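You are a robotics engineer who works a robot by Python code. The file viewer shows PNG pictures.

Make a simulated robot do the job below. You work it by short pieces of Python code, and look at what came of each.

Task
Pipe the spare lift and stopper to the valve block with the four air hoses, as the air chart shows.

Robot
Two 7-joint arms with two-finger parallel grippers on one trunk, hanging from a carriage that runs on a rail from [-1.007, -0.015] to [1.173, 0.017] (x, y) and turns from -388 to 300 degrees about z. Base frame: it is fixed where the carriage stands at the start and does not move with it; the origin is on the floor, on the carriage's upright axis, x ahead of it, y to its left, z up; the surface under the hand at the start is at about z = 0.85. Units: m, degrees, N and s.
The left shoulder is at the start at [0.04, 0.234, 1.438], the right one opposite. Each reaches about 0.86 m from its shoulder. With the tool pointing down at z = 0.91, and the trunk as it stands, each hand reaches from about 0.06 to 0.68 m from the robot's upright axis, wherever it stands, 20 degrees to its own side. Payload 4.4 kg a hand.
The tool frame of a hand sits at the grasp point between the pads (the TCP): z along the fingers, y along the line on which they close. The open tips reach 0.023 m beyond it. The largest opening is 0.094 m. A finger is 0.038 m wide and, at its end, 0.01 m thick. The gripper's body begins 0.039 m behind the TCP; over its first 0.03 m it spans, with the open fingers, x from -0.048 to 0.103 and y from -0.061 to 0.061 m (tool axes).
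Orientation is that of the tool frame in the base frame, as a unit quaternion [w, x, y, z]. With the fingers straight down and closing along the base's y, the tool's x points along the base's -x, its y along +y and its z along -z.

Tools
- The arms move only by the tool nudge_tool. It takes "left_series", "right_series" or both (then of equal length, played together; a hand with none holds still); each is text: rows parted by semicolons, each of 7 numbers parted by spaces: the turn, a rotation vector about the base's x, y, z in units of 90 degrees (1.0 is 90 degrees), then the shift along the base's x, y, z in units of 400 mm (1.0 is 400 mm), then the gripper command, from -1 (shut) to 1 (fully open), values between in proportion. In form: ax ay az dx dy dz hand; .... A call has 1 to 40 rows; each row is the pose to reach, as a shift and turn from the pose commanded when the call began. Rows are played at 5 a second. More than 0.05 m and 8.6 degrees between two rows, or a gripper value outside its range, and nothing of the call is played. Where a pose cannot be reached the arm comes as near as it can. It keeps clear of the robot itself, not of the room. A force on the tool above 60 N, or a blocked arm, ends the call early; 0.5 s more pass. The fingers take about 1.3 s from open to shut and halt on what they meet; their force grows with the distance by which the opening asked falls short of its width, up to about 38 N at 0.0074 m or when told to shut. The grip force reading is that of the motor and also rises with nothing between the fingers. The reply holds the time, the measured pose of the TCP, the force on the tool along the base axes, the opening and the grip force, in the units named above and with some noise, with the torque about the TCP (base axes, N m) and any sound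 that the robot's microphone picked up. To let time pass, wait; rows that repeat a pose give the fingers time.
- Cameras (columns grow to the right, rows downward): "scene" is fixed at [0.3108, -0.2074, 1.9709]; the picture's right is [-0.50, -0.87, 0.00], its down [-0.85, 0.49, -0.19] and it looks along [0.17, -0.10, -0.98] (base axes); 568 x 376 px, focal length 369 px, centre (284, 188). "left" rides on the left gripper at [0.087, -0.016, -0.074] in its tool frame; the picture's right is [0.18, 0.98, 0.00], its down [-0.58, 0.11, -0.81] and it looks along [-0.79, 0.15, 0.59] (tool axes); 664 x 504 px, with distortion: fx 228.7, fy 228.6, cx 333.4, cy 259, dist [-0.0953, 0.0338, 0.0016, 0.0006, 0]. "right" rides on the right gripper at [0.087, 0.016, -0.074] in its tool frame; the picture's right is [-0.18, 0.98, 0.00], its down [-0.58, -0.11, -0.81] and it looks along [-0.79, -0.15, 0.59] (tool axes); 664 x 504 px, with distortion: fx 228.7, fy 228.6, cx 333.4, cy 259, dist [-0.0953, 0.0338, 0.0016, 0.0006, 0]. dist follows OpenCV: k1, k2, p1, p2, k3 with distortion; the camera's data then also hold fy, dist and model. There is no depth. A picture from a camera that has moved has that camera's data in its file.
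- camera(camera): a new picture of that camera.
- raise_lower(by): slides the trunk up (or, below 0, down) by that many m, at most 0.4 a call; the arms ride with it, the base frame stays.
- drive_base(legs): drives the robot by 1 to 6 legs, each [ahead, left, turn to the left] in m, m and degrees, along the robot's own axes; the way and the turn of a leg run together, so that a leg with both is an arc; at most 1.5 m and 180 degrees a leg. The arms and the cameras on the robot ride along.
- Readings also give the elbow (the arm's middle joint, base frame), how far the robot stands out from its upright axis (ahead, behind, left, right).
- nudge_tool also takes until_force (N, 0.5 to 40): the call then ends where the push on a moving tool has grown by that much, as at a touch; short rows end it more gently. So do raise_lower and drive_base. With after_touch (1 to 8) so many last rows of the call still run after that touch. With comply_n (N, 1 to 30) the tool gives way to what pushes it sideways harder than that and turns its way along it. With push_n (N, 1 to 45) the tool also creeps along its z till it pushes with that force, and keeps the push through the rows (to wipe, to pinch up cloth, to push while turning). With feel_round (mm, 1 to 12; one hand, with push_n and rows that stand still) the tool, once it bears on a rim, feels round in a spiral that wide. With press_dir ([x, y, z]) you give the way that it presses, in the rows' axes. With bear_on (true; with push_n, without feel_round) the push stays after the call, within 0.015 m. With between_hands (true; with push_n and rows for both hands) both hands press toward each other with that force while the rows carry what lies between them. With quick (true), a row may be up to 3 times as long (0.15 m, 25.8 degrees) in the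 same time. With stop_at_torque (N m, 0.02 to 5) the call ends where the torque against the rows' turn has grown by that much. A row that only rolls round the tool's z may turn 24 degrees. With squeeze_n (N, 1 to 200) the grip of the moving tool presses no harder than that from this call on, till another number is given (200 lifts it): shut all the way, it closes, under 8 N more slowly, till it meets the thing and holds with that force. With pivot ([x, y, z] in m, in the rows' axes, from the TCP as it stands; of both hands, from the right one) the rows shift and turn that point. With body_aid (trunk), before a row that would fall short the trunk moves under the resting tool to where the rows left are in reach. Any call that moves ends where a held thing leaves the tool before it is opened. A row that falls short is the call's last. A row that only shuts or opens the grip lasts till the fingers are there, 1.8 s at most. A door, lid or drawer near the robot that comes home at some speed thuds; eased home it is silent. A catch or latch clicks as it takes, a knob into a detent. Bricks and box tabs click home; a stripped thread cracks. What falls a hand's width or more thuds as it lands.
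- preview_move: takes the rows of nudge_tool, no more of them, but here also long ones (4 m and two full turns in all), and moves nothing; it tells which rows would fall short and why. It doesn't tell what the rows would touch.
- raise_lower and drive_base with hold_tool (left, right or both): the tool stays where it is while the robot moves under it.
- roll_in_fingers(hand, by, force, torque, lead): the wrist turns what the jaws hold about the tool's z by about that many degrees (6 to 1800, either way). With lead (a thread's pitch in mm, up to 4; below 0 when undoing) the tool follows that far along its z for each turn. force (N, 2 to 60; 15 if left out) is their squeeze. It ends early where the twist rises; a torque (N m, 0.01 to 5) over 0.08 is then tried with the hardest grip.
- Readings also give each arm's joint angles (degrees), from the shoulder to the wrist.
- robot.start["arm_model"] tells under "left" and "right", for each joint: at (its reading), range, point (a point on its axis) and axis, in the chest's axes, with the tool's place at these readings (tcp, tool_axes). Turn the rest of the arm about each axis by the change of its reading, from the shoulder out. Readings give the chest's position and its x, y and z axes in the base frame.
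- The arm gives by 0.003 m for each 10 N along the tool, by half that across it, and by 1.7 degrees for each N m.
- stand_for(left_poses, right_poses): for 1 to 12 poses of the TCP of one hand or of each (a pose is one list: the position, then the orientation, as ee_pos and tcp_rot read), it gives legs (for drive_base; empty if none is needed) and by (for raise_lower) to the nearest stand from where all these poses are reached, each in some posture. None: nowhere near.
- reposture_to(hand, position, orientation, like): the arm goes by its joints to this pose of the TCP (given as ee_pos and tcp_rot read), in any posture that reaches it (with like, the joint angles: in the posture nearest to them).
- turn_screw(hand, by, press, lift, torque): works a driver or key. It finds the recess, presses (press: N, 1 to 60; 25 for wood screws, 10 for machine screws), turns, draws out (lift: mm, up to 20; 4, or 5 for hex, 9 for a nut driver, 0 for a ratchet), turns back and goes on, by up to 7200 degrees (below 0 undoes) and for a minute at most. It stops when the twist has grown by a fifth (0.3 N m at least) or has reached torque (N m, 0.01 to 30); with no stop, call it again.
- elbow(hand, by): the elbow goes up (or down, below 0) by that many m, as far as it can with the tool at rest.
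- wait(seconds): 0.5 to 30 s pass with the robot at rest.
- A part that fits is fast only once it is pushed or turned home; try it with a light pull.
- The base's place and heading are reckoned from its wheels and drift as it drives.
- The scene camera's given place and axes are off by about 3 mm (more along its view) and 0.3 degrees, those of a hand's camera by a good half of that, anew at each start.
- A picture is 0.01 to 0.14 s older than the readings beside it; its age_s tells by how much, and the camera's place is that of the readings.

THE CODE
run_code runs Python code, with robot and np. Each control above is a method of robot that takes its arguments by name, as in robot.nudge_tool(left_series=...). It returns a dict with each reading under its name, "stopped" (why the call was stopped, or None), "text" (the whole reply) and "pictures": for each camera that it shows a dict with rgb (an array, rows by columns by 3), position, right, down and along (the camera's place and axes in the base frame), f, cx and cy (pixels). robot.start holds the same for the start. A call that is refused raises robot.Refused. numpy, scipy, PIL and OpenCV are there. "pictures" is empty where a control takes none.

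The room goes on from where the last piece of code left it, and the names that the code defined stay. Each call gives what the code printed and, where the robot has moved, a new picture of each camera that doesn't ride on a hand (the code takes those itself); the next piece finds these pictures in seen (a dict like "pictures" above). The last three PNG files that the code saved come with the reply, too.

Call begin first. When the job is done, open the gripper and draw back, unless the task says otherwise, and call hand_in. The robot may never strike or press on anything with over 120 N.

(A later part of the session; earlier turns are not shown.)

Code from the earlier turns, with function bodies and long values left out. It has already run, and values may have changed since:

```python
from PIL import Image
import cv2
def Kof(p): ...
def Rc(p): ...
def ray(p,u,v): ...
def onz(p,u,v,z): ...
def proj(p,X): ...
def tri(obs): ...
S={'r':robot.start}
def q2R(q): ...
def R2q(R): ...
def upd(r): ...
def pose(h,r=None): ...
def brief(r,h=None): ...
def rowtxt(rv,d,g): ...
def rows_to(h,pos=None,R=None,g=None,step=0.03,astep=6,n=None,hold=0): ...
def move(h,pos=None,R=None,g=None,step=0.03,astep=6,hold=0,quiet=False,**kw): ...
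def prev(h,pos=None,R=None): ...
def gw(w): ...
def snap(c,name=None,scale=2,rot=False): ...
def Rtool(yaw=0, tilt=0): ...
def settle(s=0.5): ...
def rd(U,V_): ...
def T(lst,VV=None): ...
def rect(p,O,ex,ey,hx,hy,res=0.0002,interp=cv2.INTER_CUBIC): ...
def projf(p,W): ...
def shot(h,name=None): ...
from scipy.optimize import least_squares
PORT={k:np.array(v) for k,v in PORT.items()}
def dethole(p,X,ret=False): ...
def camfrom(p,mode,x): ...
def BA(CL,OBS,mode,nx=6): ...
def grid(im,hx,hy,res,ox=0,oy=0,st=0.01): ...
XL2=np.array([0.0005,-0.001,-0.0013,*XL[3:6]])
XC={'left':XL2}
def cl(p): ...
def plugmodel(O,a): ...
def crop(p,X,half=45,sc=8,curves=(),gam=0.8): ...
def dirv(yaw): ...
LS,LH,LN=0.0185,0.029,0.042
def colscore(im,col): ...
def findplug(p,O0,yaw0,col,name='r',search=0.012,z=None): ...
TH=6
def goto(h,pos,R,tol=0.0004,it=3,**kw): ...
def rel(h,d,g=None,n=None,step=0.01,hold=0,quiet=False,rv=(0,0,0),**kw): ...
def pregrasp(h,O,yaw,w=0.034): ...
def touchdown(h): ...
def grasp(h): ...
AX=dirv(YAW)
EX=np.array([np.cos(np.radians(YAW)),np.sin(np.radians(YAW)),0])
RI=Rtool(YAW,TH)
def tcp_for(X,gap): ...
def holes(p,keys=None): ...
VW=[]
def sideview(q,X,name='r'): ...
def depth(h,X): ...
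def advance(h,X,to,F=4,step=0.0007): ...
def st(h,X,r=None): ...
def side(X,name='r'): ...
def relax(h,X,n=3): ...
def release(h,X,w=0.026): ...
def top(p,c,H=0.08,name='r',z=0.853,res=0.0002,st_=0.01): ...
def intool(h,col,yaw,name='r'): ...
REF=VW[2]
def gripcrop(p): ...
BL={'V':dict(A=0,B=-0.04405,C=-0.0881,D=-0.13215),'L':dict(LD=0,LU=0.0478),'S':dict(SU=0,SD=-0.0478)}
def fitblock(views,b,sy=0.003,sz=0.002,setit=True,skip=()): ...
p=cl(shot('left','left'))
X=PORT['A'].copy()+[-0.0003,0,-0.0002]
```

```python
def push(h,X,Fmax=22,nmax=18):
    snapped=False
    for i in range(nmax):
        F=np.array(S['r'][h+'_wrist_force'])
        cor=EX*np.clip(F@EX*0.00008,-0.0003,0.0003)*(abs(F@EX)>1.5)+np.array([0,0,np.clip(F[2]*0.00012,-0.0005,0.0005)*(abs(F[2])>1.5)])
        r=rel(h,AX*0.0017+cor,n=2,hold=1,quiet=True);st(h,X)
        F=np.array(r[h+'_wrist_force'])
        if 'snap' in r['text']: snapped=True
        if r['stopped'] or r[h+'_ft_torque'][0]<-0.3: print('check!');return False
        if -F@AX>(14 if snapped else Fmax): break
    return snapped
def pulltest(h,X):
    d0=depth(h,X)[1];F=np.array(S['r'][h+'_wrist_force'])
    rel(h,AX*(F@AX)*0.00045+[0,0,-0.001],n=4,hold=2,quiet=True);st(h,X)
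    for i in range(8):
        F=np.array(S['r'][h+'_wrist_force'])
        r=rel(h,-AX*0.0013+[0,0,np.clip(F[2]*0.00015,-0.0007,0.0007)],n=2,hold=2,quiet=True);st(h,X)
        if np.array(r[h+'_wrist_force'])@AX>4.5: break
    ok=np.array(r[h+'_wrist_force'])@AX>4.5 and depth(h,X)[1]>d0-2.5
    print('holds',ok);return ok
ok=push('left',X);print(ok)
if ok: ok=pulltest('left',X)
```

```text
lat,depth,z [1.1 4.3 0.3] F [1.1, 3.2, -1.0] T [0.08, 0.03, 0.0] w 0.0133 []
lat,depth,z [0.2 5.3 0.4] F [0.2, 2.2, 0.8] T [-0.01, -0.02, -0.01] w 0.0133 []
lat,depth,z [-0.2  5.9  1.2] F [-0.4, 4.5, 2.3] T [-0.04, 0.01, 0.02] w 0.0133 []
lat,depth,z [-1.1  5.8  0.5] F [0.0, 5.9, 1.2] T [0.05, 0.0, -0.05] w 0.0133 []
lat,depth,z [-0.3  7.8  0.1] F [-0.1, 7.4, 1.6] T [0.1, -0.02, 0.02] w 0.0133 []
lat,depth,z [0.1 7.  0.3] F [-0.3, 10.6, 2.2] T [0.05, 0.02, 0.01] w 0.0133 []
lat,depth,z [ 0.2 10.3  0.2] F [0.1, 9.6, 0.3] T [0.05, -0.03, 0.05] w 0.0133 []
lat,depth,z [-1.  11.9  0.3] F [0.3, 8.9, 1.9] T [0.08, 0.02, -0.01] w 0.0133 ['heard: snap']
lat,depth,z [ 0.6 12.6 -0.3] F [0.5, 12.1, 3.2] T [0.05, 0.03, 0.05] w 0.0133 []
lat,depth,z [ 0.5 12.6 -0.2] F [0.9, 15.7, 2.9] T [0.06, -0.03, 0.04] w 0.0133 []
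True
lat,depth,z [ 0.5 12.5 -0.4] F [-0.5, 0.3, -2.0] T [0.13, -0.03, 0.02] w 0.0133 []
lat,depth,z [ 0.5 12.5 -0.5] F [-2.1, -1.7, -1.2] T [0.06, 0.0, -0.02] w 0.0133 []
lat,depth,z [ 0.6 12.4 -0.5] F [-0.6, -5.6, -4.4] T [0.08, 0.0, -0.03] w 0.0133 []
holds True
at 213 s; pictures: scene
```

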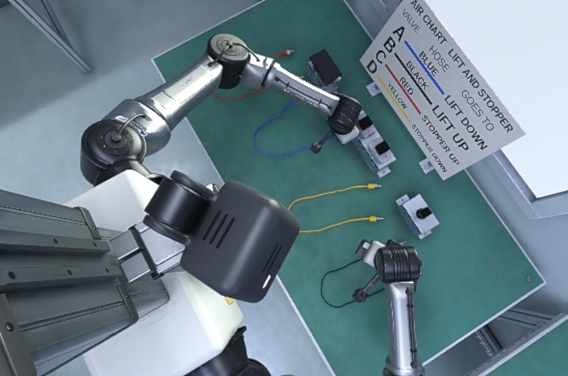

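```python
relax('left',X);release('left',X)
p=cl(shot('left','left'))
move('left',[0.58,-0.42,1.0],Rtool(0,0),g=1,hold=3,quiet=True)
move('right',[0.24,-0.42,1.0],Rtool(0,0),g=1,quiet=True)
gl=shot('left');gr=shot('right')
def big(p,box,sc=4,gam=0.55):
    im=p['rgb'][::-1,::-1][box[1]:box[3],box[0]:box[2]]
    im=cv2.resize(im,None,fx=sc,fy=sc,interpolation=cv2.INTER_CUBIC);return (255*(im/255.)**gam).astype(np.uint8)
Image.fromarray(np.vstack([big(gl,(150,130,520,345),3),big(gr,(150,130,520,345),3)])).save('r.png')
```

```text
lat,depth,z [ 0.5 12.4 -0.6] F [0.2, 0.7, -0.5] T [0.0, 0.0, 0.0] w 0.0133 []
lat,depth,z [-1.  13.1  1.7] F [-0.2, -0.3, -0.9] T [0.0, 0.0, -0.04] w 0.0264 []
lat,depth,z [-0.1 -3.9 37.9] F [-1.1, -0.5, -0.3] T [-0.01, 0.02, -0.03] w 0.0264 []
at 222 s; pictures: scene, left.png, r.png
```

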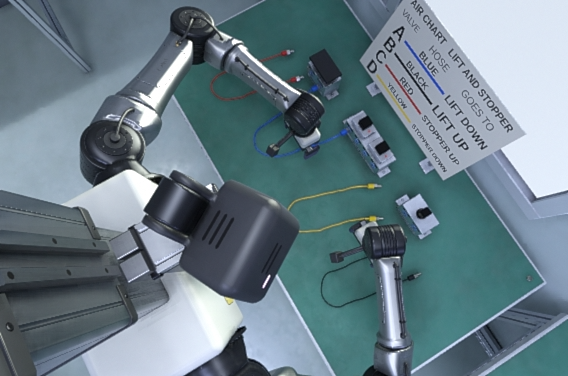

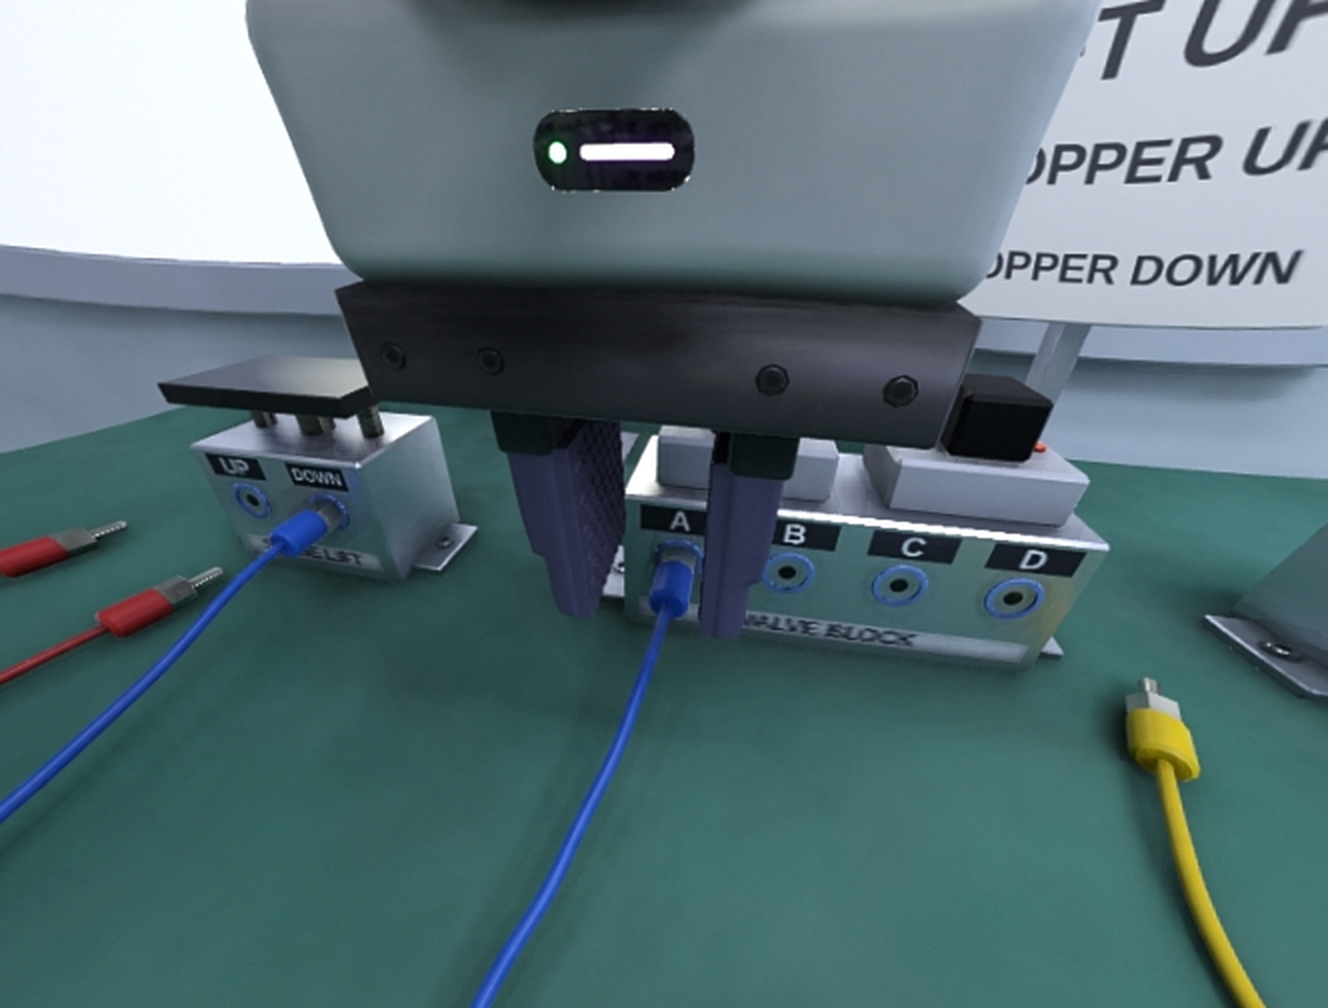

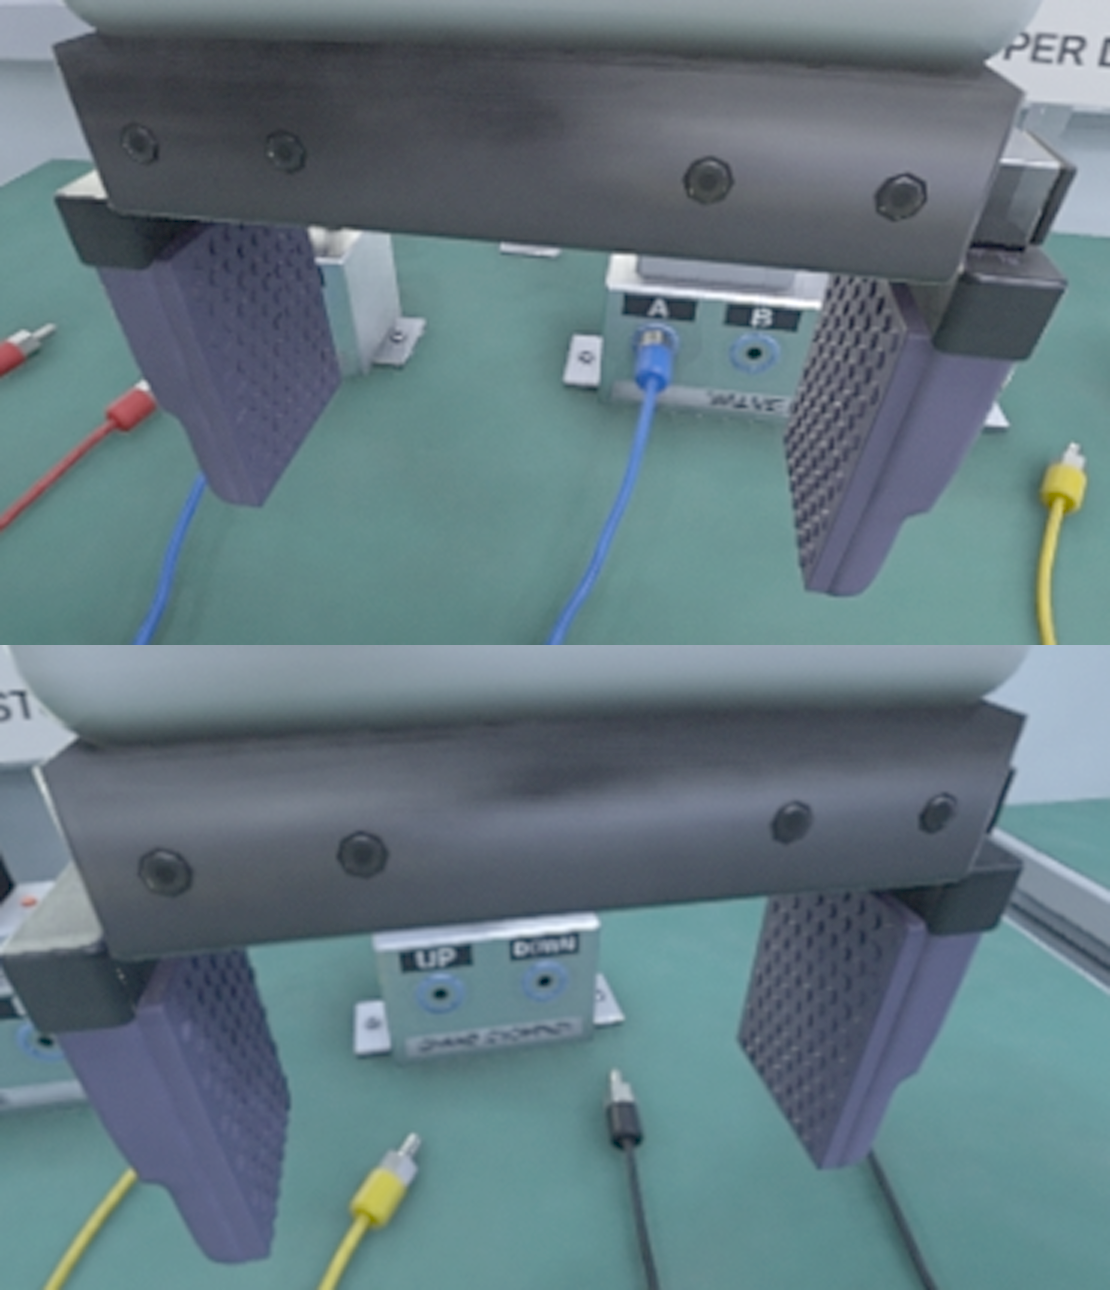

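```python
def r3(U,V_): return np.array([663-(150+(U+0.5)/3-0.5),503-(130+(V_+0.5)/3-0.5)])
FL=[((139,143),(901,196)),((285,151),(708,179)),((54,46),(1023,92)),((261,505),(806,586)),((341,376),(783,441)),((81,263),(1027,358))]
FR=[((165,227),(938,168)),((362,209),(791,176)),((44,121),(1026,71)),((270,611),(819,522)),((291,458),(739,395)),((36,386),(999,282))]
def toolcam(g,x): return camfrom(dict(g,tcp=np.zeros(3),R=np.eye(3)),'tcp',x)
def res(v):
    xl=XL2.copy();xl[1]=v[0];xr=v[1:7];Fp=v[7:].reshape(-1,3);out=[]
    for c,FF in ((toolcam(gl,xl),FL),(toolcam(gr,xr),FR)):
        for X_,(a,b) in zip(Fp,FF):
            out+=[(projf(c,X_)[0]-r3(*a))/0.4,(projf(c,X_*[1,-1,1])[0]-r3(*b))/0.4]
    out+=[xr[:3]/0.003,xr[3:]/0.003,[(Fp[3,1]-0.047)/0.0006,(Fp[4,1]-0.047)/0.0006]]
    return np.concatenate(out)
v0=np.concatenate([[-0.001],np.zeros(6),np.array([[0.025,0.04,-0.045],[0.025,0.025,-0.045],[0.025,0.05,-0.058],[0.019,0.047,0.023],[-0.019,0.047,0.023],[0.02,0.06,-0.03]]).ravel()])
s=least_squares(res,v0,x_scale=0.001)
print('left y',s.x[0]*1000,'right',s.x[1:4]*1000,np.degrees(s.x[4:7]));print(s.x[7:].reshape(-1,3)*1000);print(np.round(s.fun*0.4,1))
XC['right']=s.x[1:7].copy()
q=cl(gr)
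PORT['SU']=np.array([0.254,-0.588,0.893]);PORT['SD']=PORT['SU']-EX*0.0478
holes(q);holes(cl(gl))
```

```text
left y -1.393078769774509 right [-1.772   0.5025 -2.8446] [-0.0386 -0.3881  0.1067]
[[ 24.9145  39.3912 -49.9405]
 [ 24.5447  21.721  -49.8152]
 [ 24.7389  46.3733 -60.0711]
 [ 17.5672  47.2421  19.6239]
 [-16.8078  46.741   18.8279]
 [ 19.881   60.5204 -30.225 ]]
[-0.3 -0.1 -0.2 -0.1 -0.3  0.1 -0.1 -0.1  0.1 -0.2  0.7  0.4  0.2  0.5  0.5 -0.6  0.5 -2.  -0.3  1.4  0.1  0.6 -0.7 -0.2 -0.2  0.1 -0.3  0.2 -0.1  0.1 -0.3
 -0.1  0.7 -0.4  0.1  0.1  0.3  0.2  0.3 -0.   0.1  1.1  0.2 -0.7 -0.7 -0.3  0.2  0.  -0.2  0.1 -0.4 -0.1 -0.9  0.2  0.2 -0.2]
   B at [ 0.5146 -0.5846  0.8932] off [1.1 0.  0.1] dia 6.2
   C at [ 0.4704 -0.5853  0.8932] off [0.9 0.  0.1] dia 6.2
   SU at [ 0.2554 -0.588   0.8937] off [1.4 0.  0.7] dia 6.2
   SD at [ 0.2072 -0.5887  0.8939] off [1.  0.  0.9] dia 6.1
   B at [ 0.5145 -0.5846  0.8939] off [1.  0.  0.8] dia 6.5
   SU at [ 0.2588 -0.588   0.8946] off [4.8 0.  1.6] dia 6.4
at 222 s; pictures: none, as the robot has not moved
```

```python
def lookplug(h,O0,yaw0,col,name='r1',search=0.012):
    d=dirv(yaw0);ex=Rtool(yaw0,0)[:,1];sg=1 if h=='left' else -1
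    c=np.array([O0[0],O0[1],0])+d*0.025+ex*0.008*sg
    move(h,[c[0],c[1],0.915],Rtool(yaw0,-3),g=gw(0.06),quiet=True,hold=1)
    p=cl(shot(h,h))
    return findplug(p,O0,yaw0,col,name,search=search)
O,yaw=findplug(q,[0.287,-0.493],-28,'yellow',None)
O,yaw=lookplug('right',O,yaw,'yellow',search=0.006)
```

```text
yellow rear [ 0.2938 -0.4998  0.8573] yaw -30.3 score 2644
yellow rear [ 0.2912 -0.4977  0.8573] yaw -29.9 score 2503
at 224 s; pictures: scene, right.png, r1.png
```

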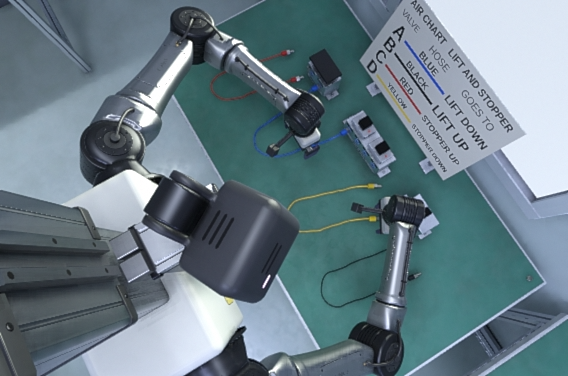

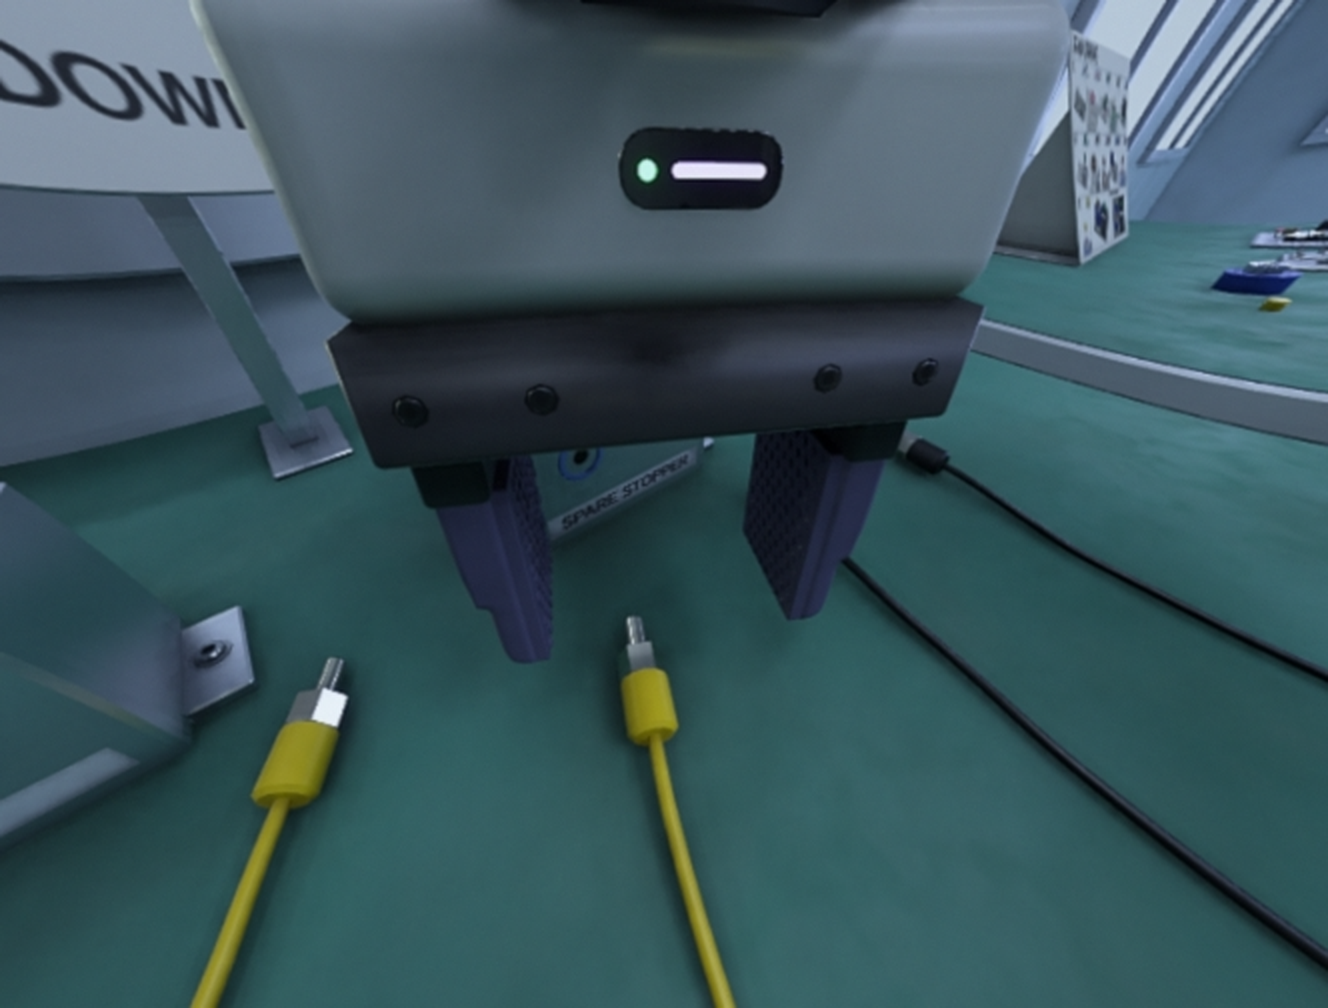

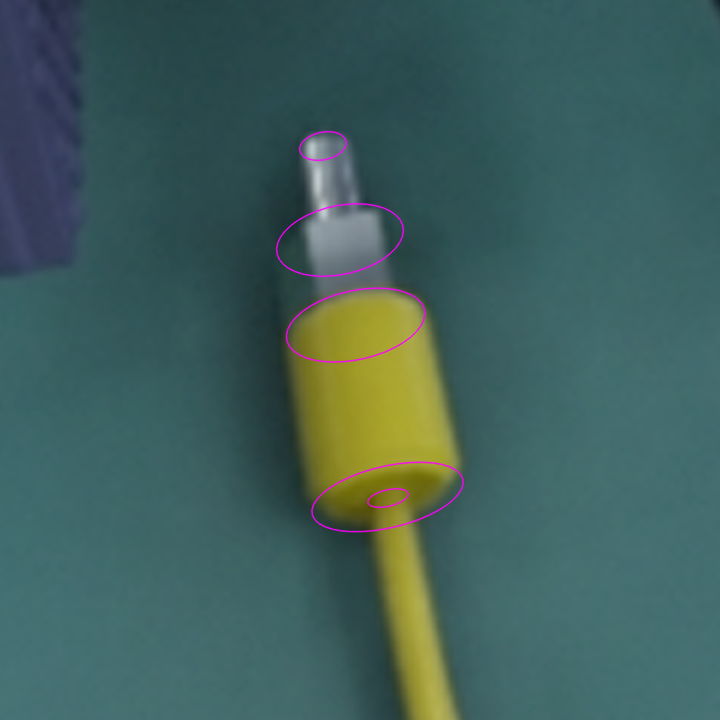

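```python
SB=-0.0055
def pick(h,O,yaw,col,w=0.034):
    pregrasp(h,O,yaw,w)
    r=touchdown(h)
    if r[h+'_ee_pos'][2]>0.8768: print('stopped high');return None
    a=intool(h,col,yaw,'r1')
    grasp(h)
    rel(h,[0,0,0.045],step=0.01,quiet=True)
    return a
a=pick('right',O,yaw,'yellow')
if a is not None:
    TIPD=a+LN
    goto('right',tcp_for(PORT['SD'],0.02)+[0,0,0.008],RI,step=0.015,astep=5,it=1)
    p=cl(shot('right','right'));holes(p)
    REFR=p
    Image.fromarray(np.hstack([gripcrop(REF)[:,::-1],gripcrop(p)])).save('r.png')
```

```text
right t 227.6 pos [0.2938, -0.4925, 0.879] q [0.027, 0.863, 0.503, -0.046] F [0.5, -0.2, -0.5] T [-0.03, 0.0, -0.03] w 0.0339 gf 0.1
right joints allow a turn about the tool's z of: [130.0, -280.0]
touch True [0.2924, -0.4923, 0.8753] [-0.6, 0.0, 0.4]
[0.2925, -0.4922, 0.8753] [-0.1, -0.3, 0.3]
yellow rear [ 0.2898 -0.4996  0.8573] yaw -30.3 score 2793
rear ahead of tcp 7.7 lat 1.3 dz -18.0
right t 232.6 pos [0.2925, -0.4922, 0.8753] q [0.027, 0.863, 0.503, -0.046] F [0.2, -0.1, 0.6] T [0.02, 0.0, -0.01] w 0.0136 gf 37.9
right joints allow a turn about the tool's z of: [130.0, -280.0]
right t 233.1 pos [0.2925, -0.4922, 0.8753] q [0.027, 0.863, 0.503, -0.046] F [0.5, 0.2, 0.6] T [0.03, -0.05, -0.05] w 0.0136 gf 38.1
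   SU at [ 0.2537 -0.588   0.8927] off [-0.3  0.  -0.3] dia 6.9
at 237 s; pictures: scene, r1.png, right.png, r.png
```

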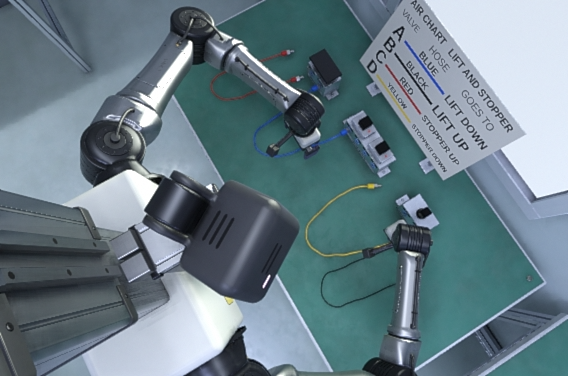

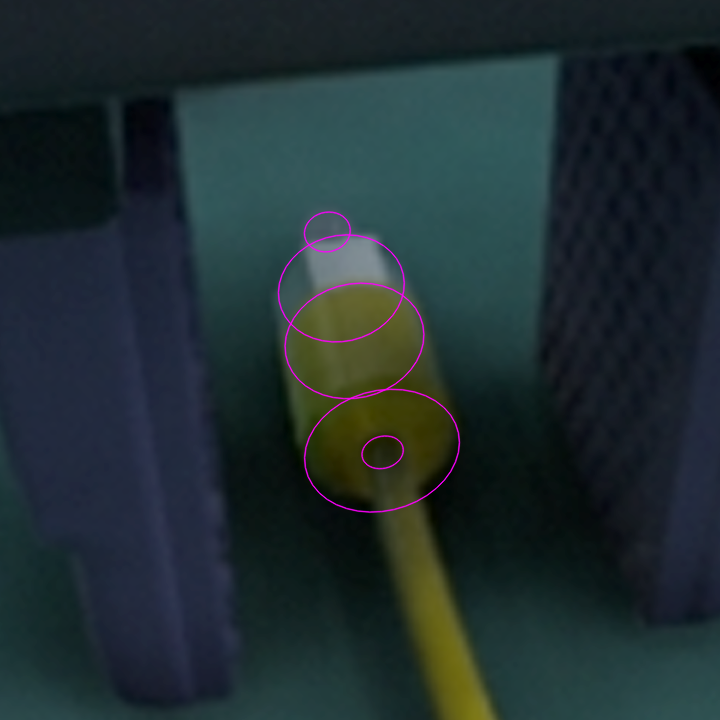

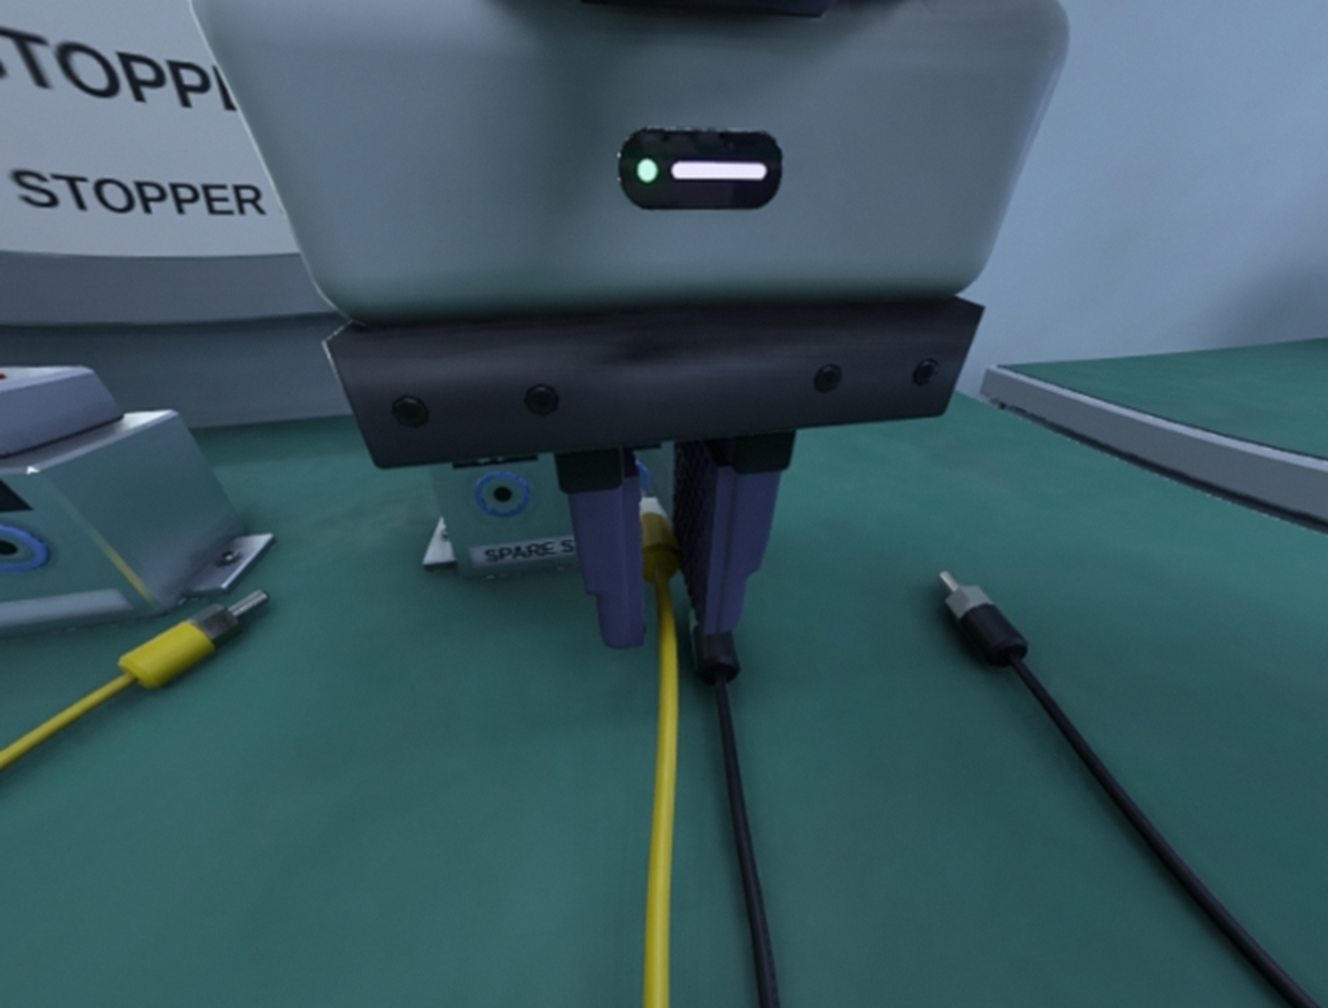

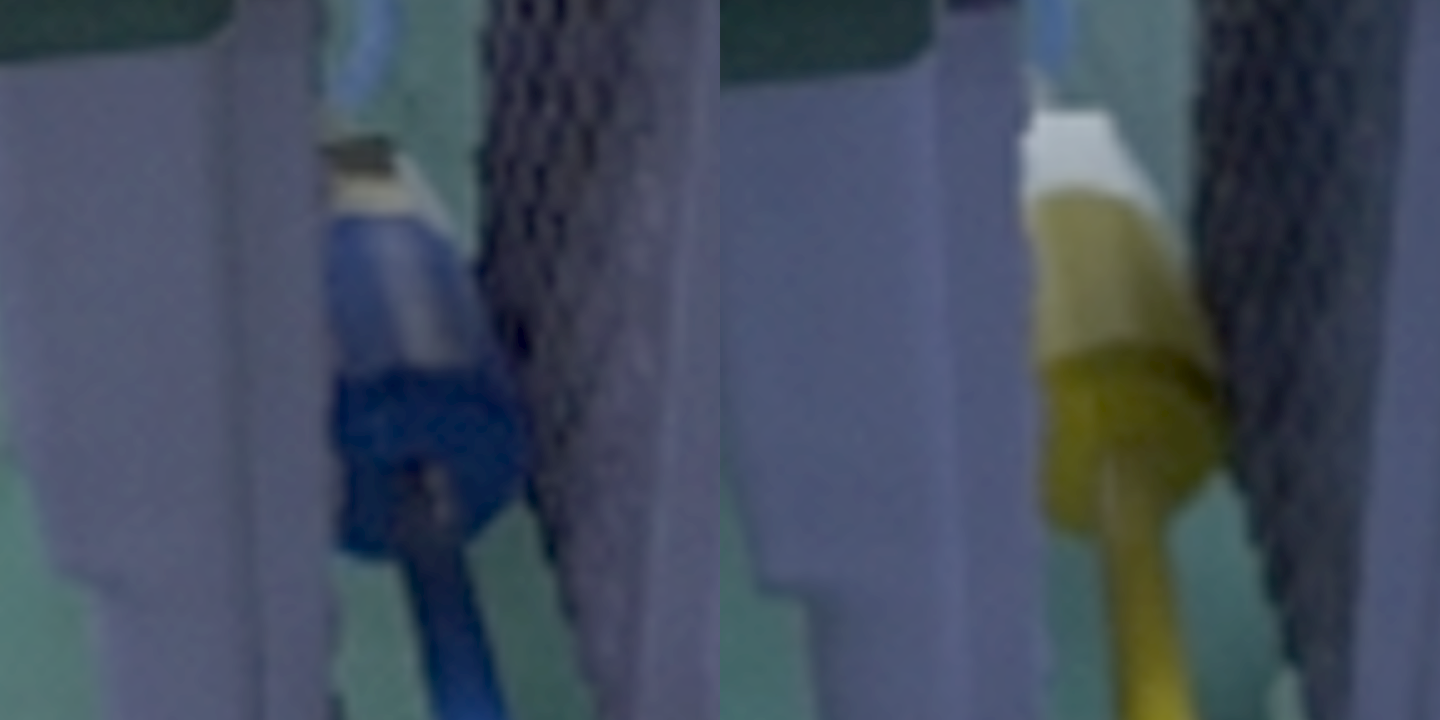

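```python
TIPD=0.048
Vs=[p]
goto('right',tcp_for(PORT['SD'],0.008)+[-0.047,0,0.004],RI,step=0.015,it=1)
p=cl(shot('right','v1'));holes(p,['SU','SD']);Vs.append(p)
fitblock([p],'S',setit=False)
goto('right',tcp_for(PORT['SD'],0.006),RI,step=0.01)
p=cl(shot('right','v2'));holes(p,['SU','SD','D']);Vs.append(p)
fitblock(Vs,'S');print(depth('right',PORT['SD']))
```

```text
SU at [ 0.2541 -0.588   0.8949] off [0.1 0.  1.9] dia 6.7
   SD at [ 0.2064 -0.5887  0.8949] off [0.2 0.  1.9] dia 6.9
S ['SU', 'SD'] shift [ 0.3 -0.3  1.7] SU [ 0.2543 -0.5883  0.8947] res px [-0.04  0.04  0.04 -0.06]
   SU at [ 0.255  -0.588   0.8939] off [1.  0.  0.9] dia 7.1
S ['SU', 'SU', 'SD', 'SU'] shift [ 0.5 -0.7  0.7] SU [ 0.2545 -0.5887  0.8937] res px [ 1.23  1.48 -0.31 -0.82  0.09 -0.94 -0.91  0.36]
[-1.1 -7.8 -0.6]
at 242 s; pictures: scene, v1.png, v2.png
```

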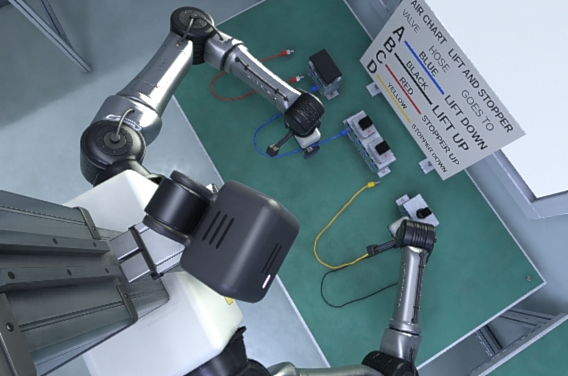

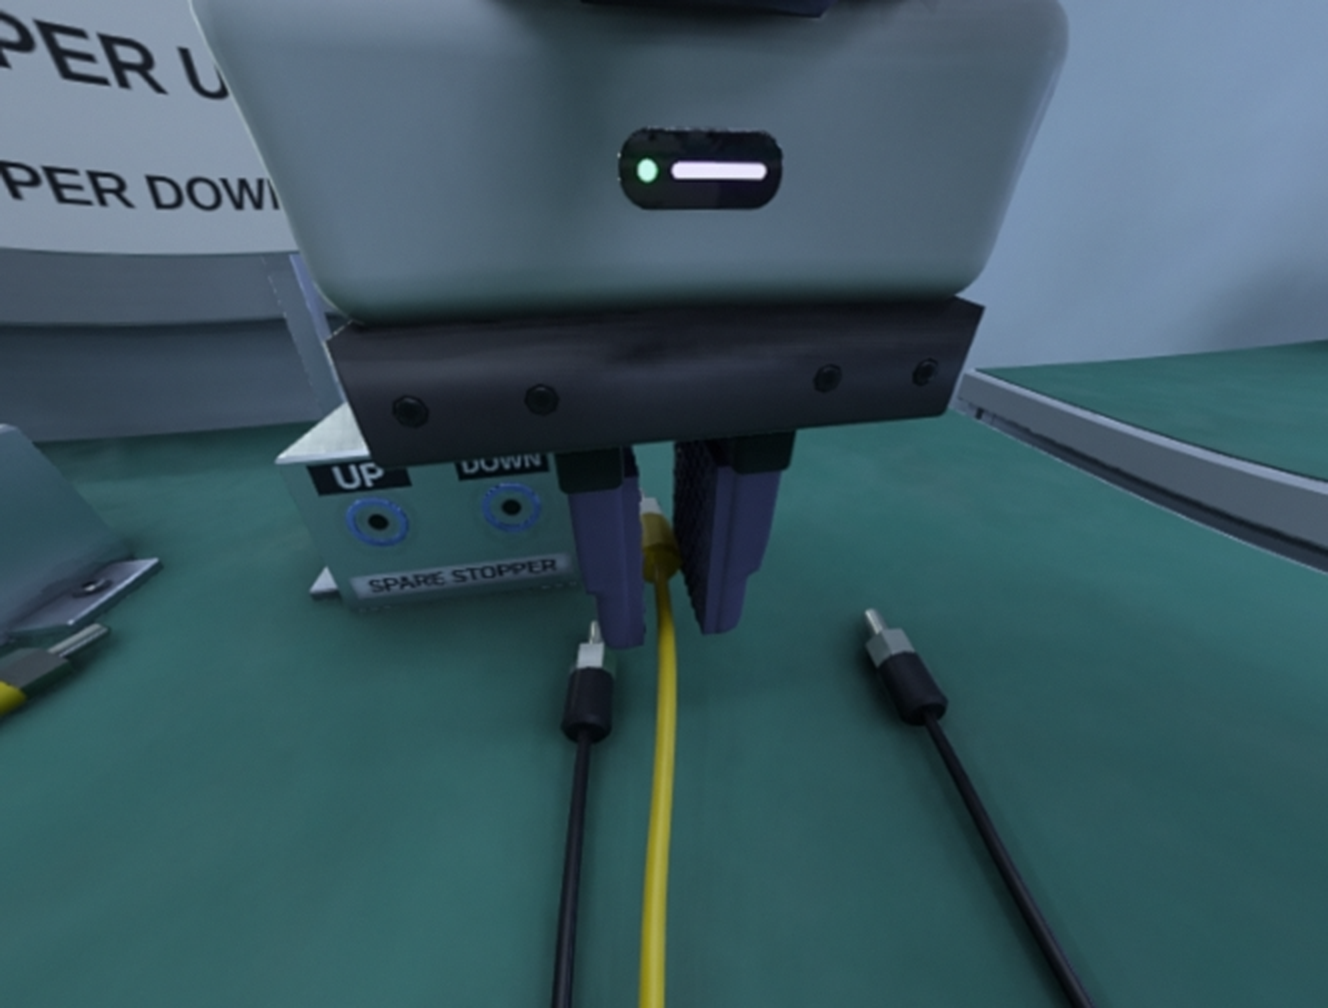

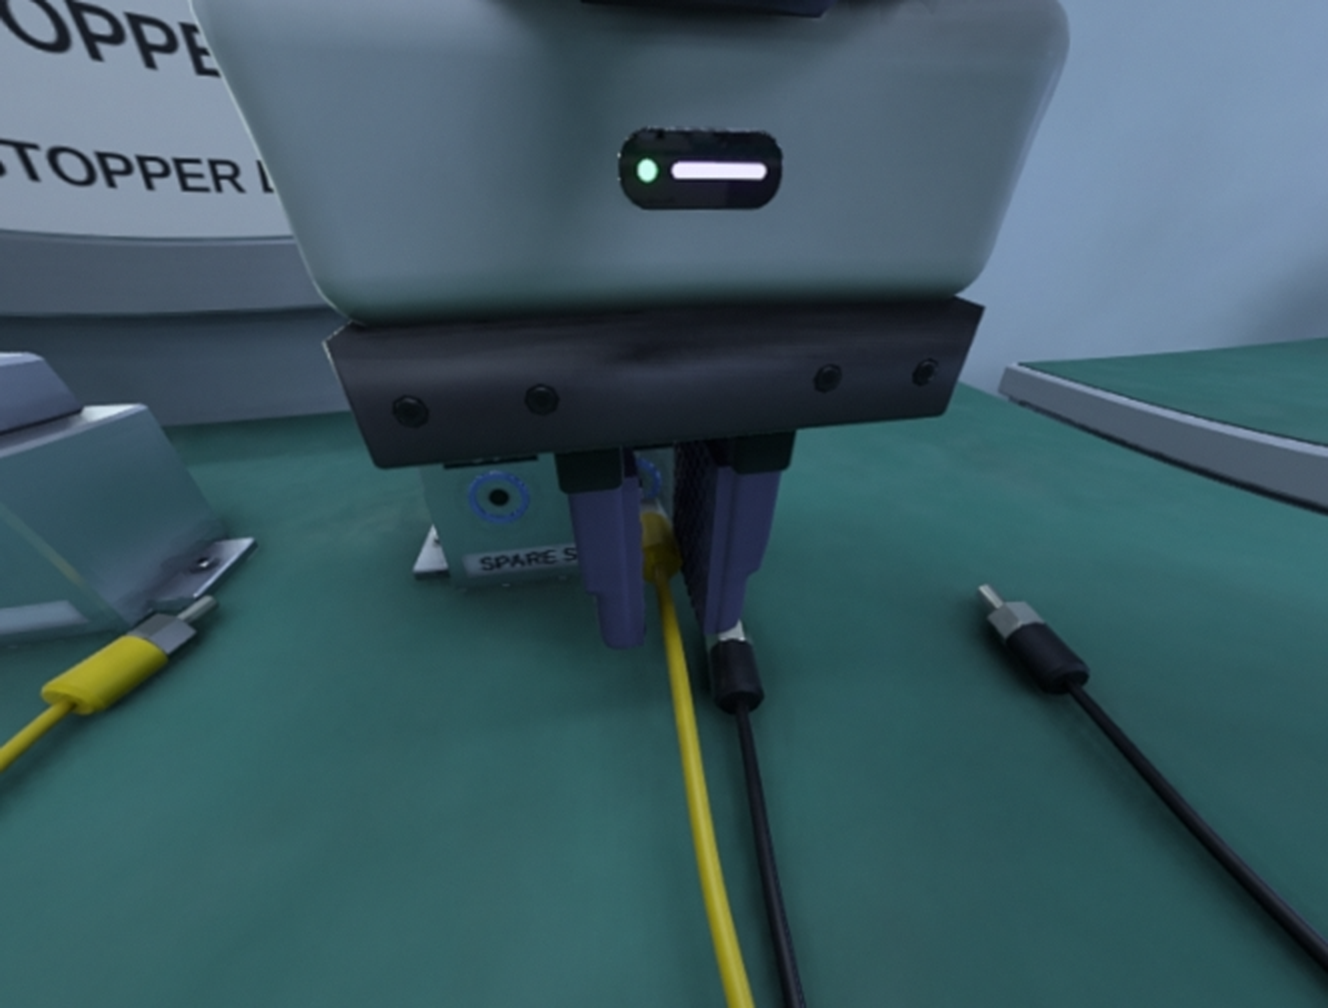

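```python
def enter(h,X):
    advance(h,X,-0.003)
    d=depth(h,X)
    if abs(d[0])>0.7 or abs(d[2])>0.7: advance(h,X,-0.002)
    r=advance(h,X,0.007)
    r=settle();st(h,X)
    return depth(h,X)[1]
X=np.array([0.2071,-0.5893,0.8937])
d=enter('right',X);ok=False
if d>2.8:
    ok=push('right',X)
    if ok: ok=pulltest('right',X)
p=cl(shot('right','right'))
```

```text
lat,depth,z [ 0.9 -3.2 -1.8] F [1.0, 0.3, -0.7] T [-0.02, 0.0, 0.03] w 0.0136 None []
lat,depth,z [-0.2 -1.   0.6] F [0.4, -0.1, -0.1] T [0.02, 0.01, -0.01] w 0.0136 None []
lat,depth,z [-0.3  4.1  0.5] F [0.6, 1.9, 0.2] T [0.02, -0.01, 0.04] w 0.0136 stopped in row 11 (right hand): the force on the tool changed by as mu []
lat,depth,z [-0.3  4.1  0.5] F [1.1, 1.3, -0.4] T [0.03, -0.01, 0.07] w 0.0136 []
lat,depth,z [-0.4  4.2  0.4] F [0.2, 4.3, -1.2] T [0.09, -0.02, 0.04] w 0.0136 []
lat,depth,z [ 0.1  5.3 -1.1] F [1.4, 2.4, -0.7] T [0.09, 0.02, 0.03] w 0.0136 []
lat,depth,z [-0.5  8.  -0.4] F [1.8, 5.3, 0.5] T [0.08, -0.02, 0.05] w 0.0136 []
lat,depth,z [0.1 7.4 0. ] F [1.0, 6.8, 0.9] T [0.08, -0.01, 0.03] w 0.0136 []
lat,depth,z [0.1 7.7 0. ] F [0.5, 9.2, 1.2] T [0.05, -0.01, -0.01] w 0.0136 []
lat,depth,z [ 0.9  8.3 -0.4] F [0.3, 12.0, 1.9] T [0.06, 0.01, -0.03] w 0.0136 []
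lat,depth,z [ 0.6 11.7 -1. ] F [-0.3, 8.5, 1.7] T [0.09, -0.01, -0.01] w 0.0136 []
lat,depth,z [-0.5 13.7 -0.2] F [0.8, 9.2, 0.8] T [0.07, 0.01, 0.0] w 0.0136 ['heard: snap']
lat,depth,z [-0.5 13.8 -0.2] F [0.2, 15.3, 4.8] T [0.05, 0.0, 0.0] w 0.0136 []
lat,depth,z [-0.5 13.6 -0.5] F [1.0, -0.6, -1.2] T [0.03, -0.02, 0.02] w 0.0136 []
lat,depth,z [-0.5 13.6 -0.6] F [1.1, -3.2, -1.3] T [-0.06, -0.01, 0.04] w 0.0136 []
lat,depth,z [-0.5 13.6 -0.7] F [2.7, -6.0, -2.8] T [0.02, -0.03, 0.08] w 0.0136 []
holds True
at 259 s; pictures: scene, right.png
```

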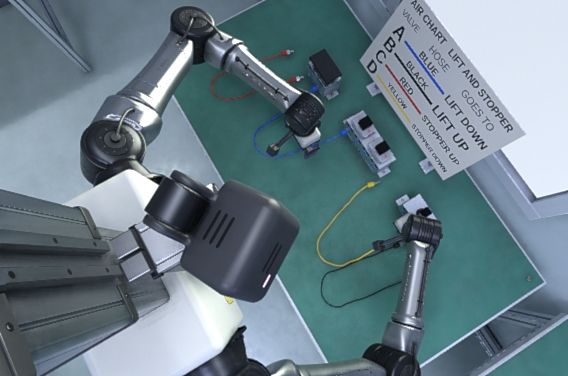

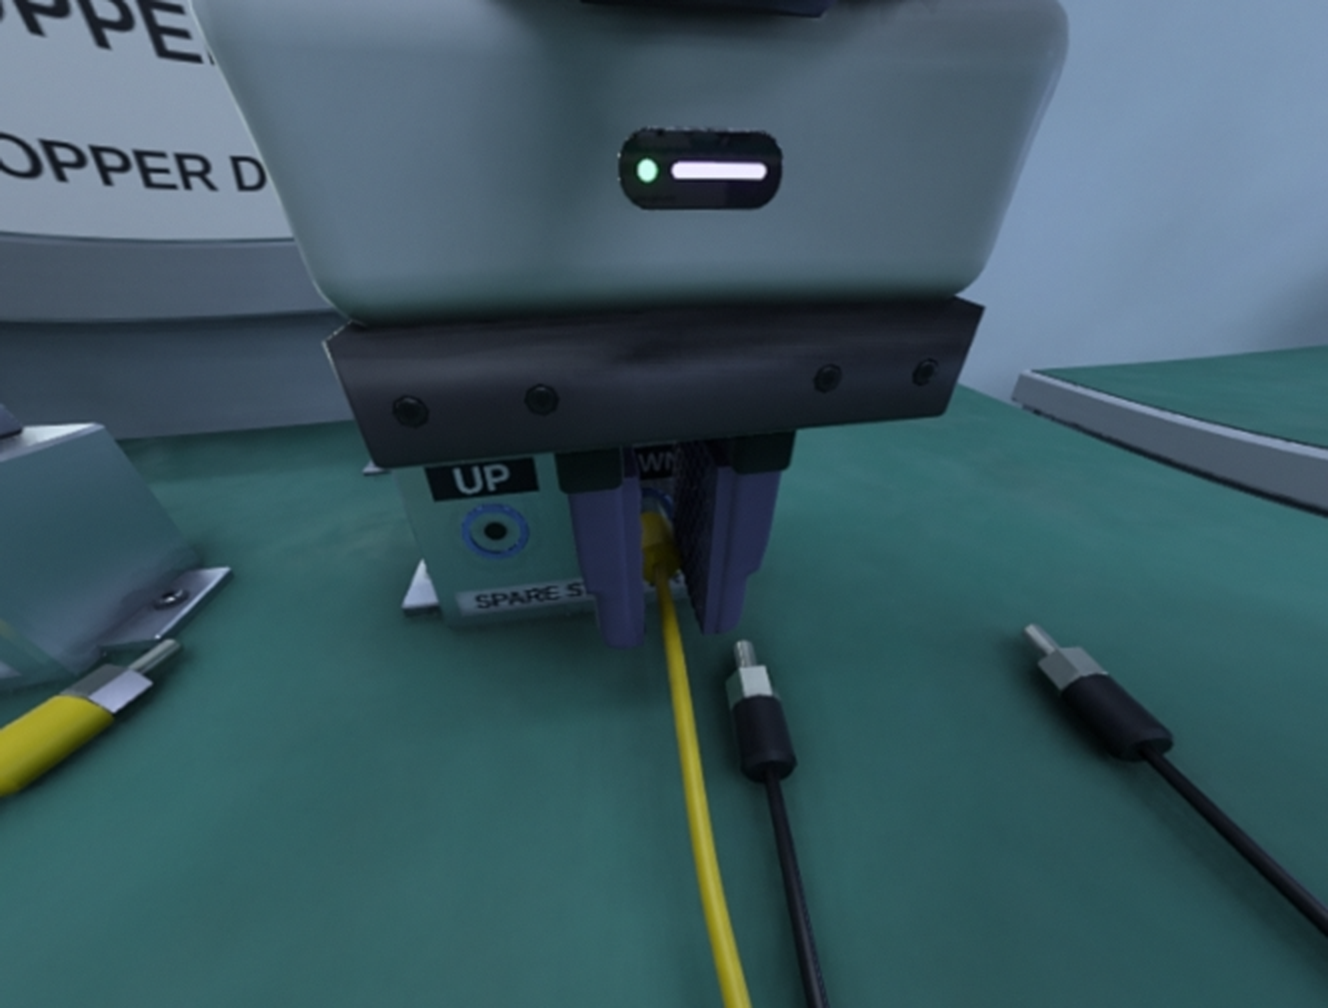

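```python
relax('right',X);release('right',X)
PORT['SD']=X+[-0.0003,0,-0.0004];PORT['SU']=PORT['SD']+EX*0.0478
move('right',[0.22,-0.52,0.99],Rtool(0,0),g=gw(0.06),quiet=True)
move('right',[0.365,-0.53,0.975],Rtool(-15,-8),quiet=True)
p=cl(shot('right','right'))
O,yaw=findplug(p,[0.385,-0.535],-25,'yellow','r1')
top(p,[0.38,-0.52],0.1,res=0.00025)
```

```text
lat,depth,z [-0.6 13.6 -0.6] F [1.9, -1.7, 0.4] T [-0.04, -0.04, 0.08] w 0.0136 []
lat,depth,z [-0.5 13.6 -0.5] F [0.8, 0.2, 0.6] T [-0.01, 0.0, 0.05] w 0.0136 []
lat,depth,z [-0.5 13.6 -0.6] F [0.3, -0.4, 0.4] T [0.01, -0.05, -0.01] w 0.0263 []
lat,depth,z [-2.1 -5.  37.8] F [0.2, 0.6, -0.1] T [-0.03, 0.02, 0.01] w 0.0263 []
yellow rear [ 0.3809 -0.5495  0.8573] yaw -15.4 score 2405
at 266 s; pictures: scene, right.png, r1.png, r.png
```

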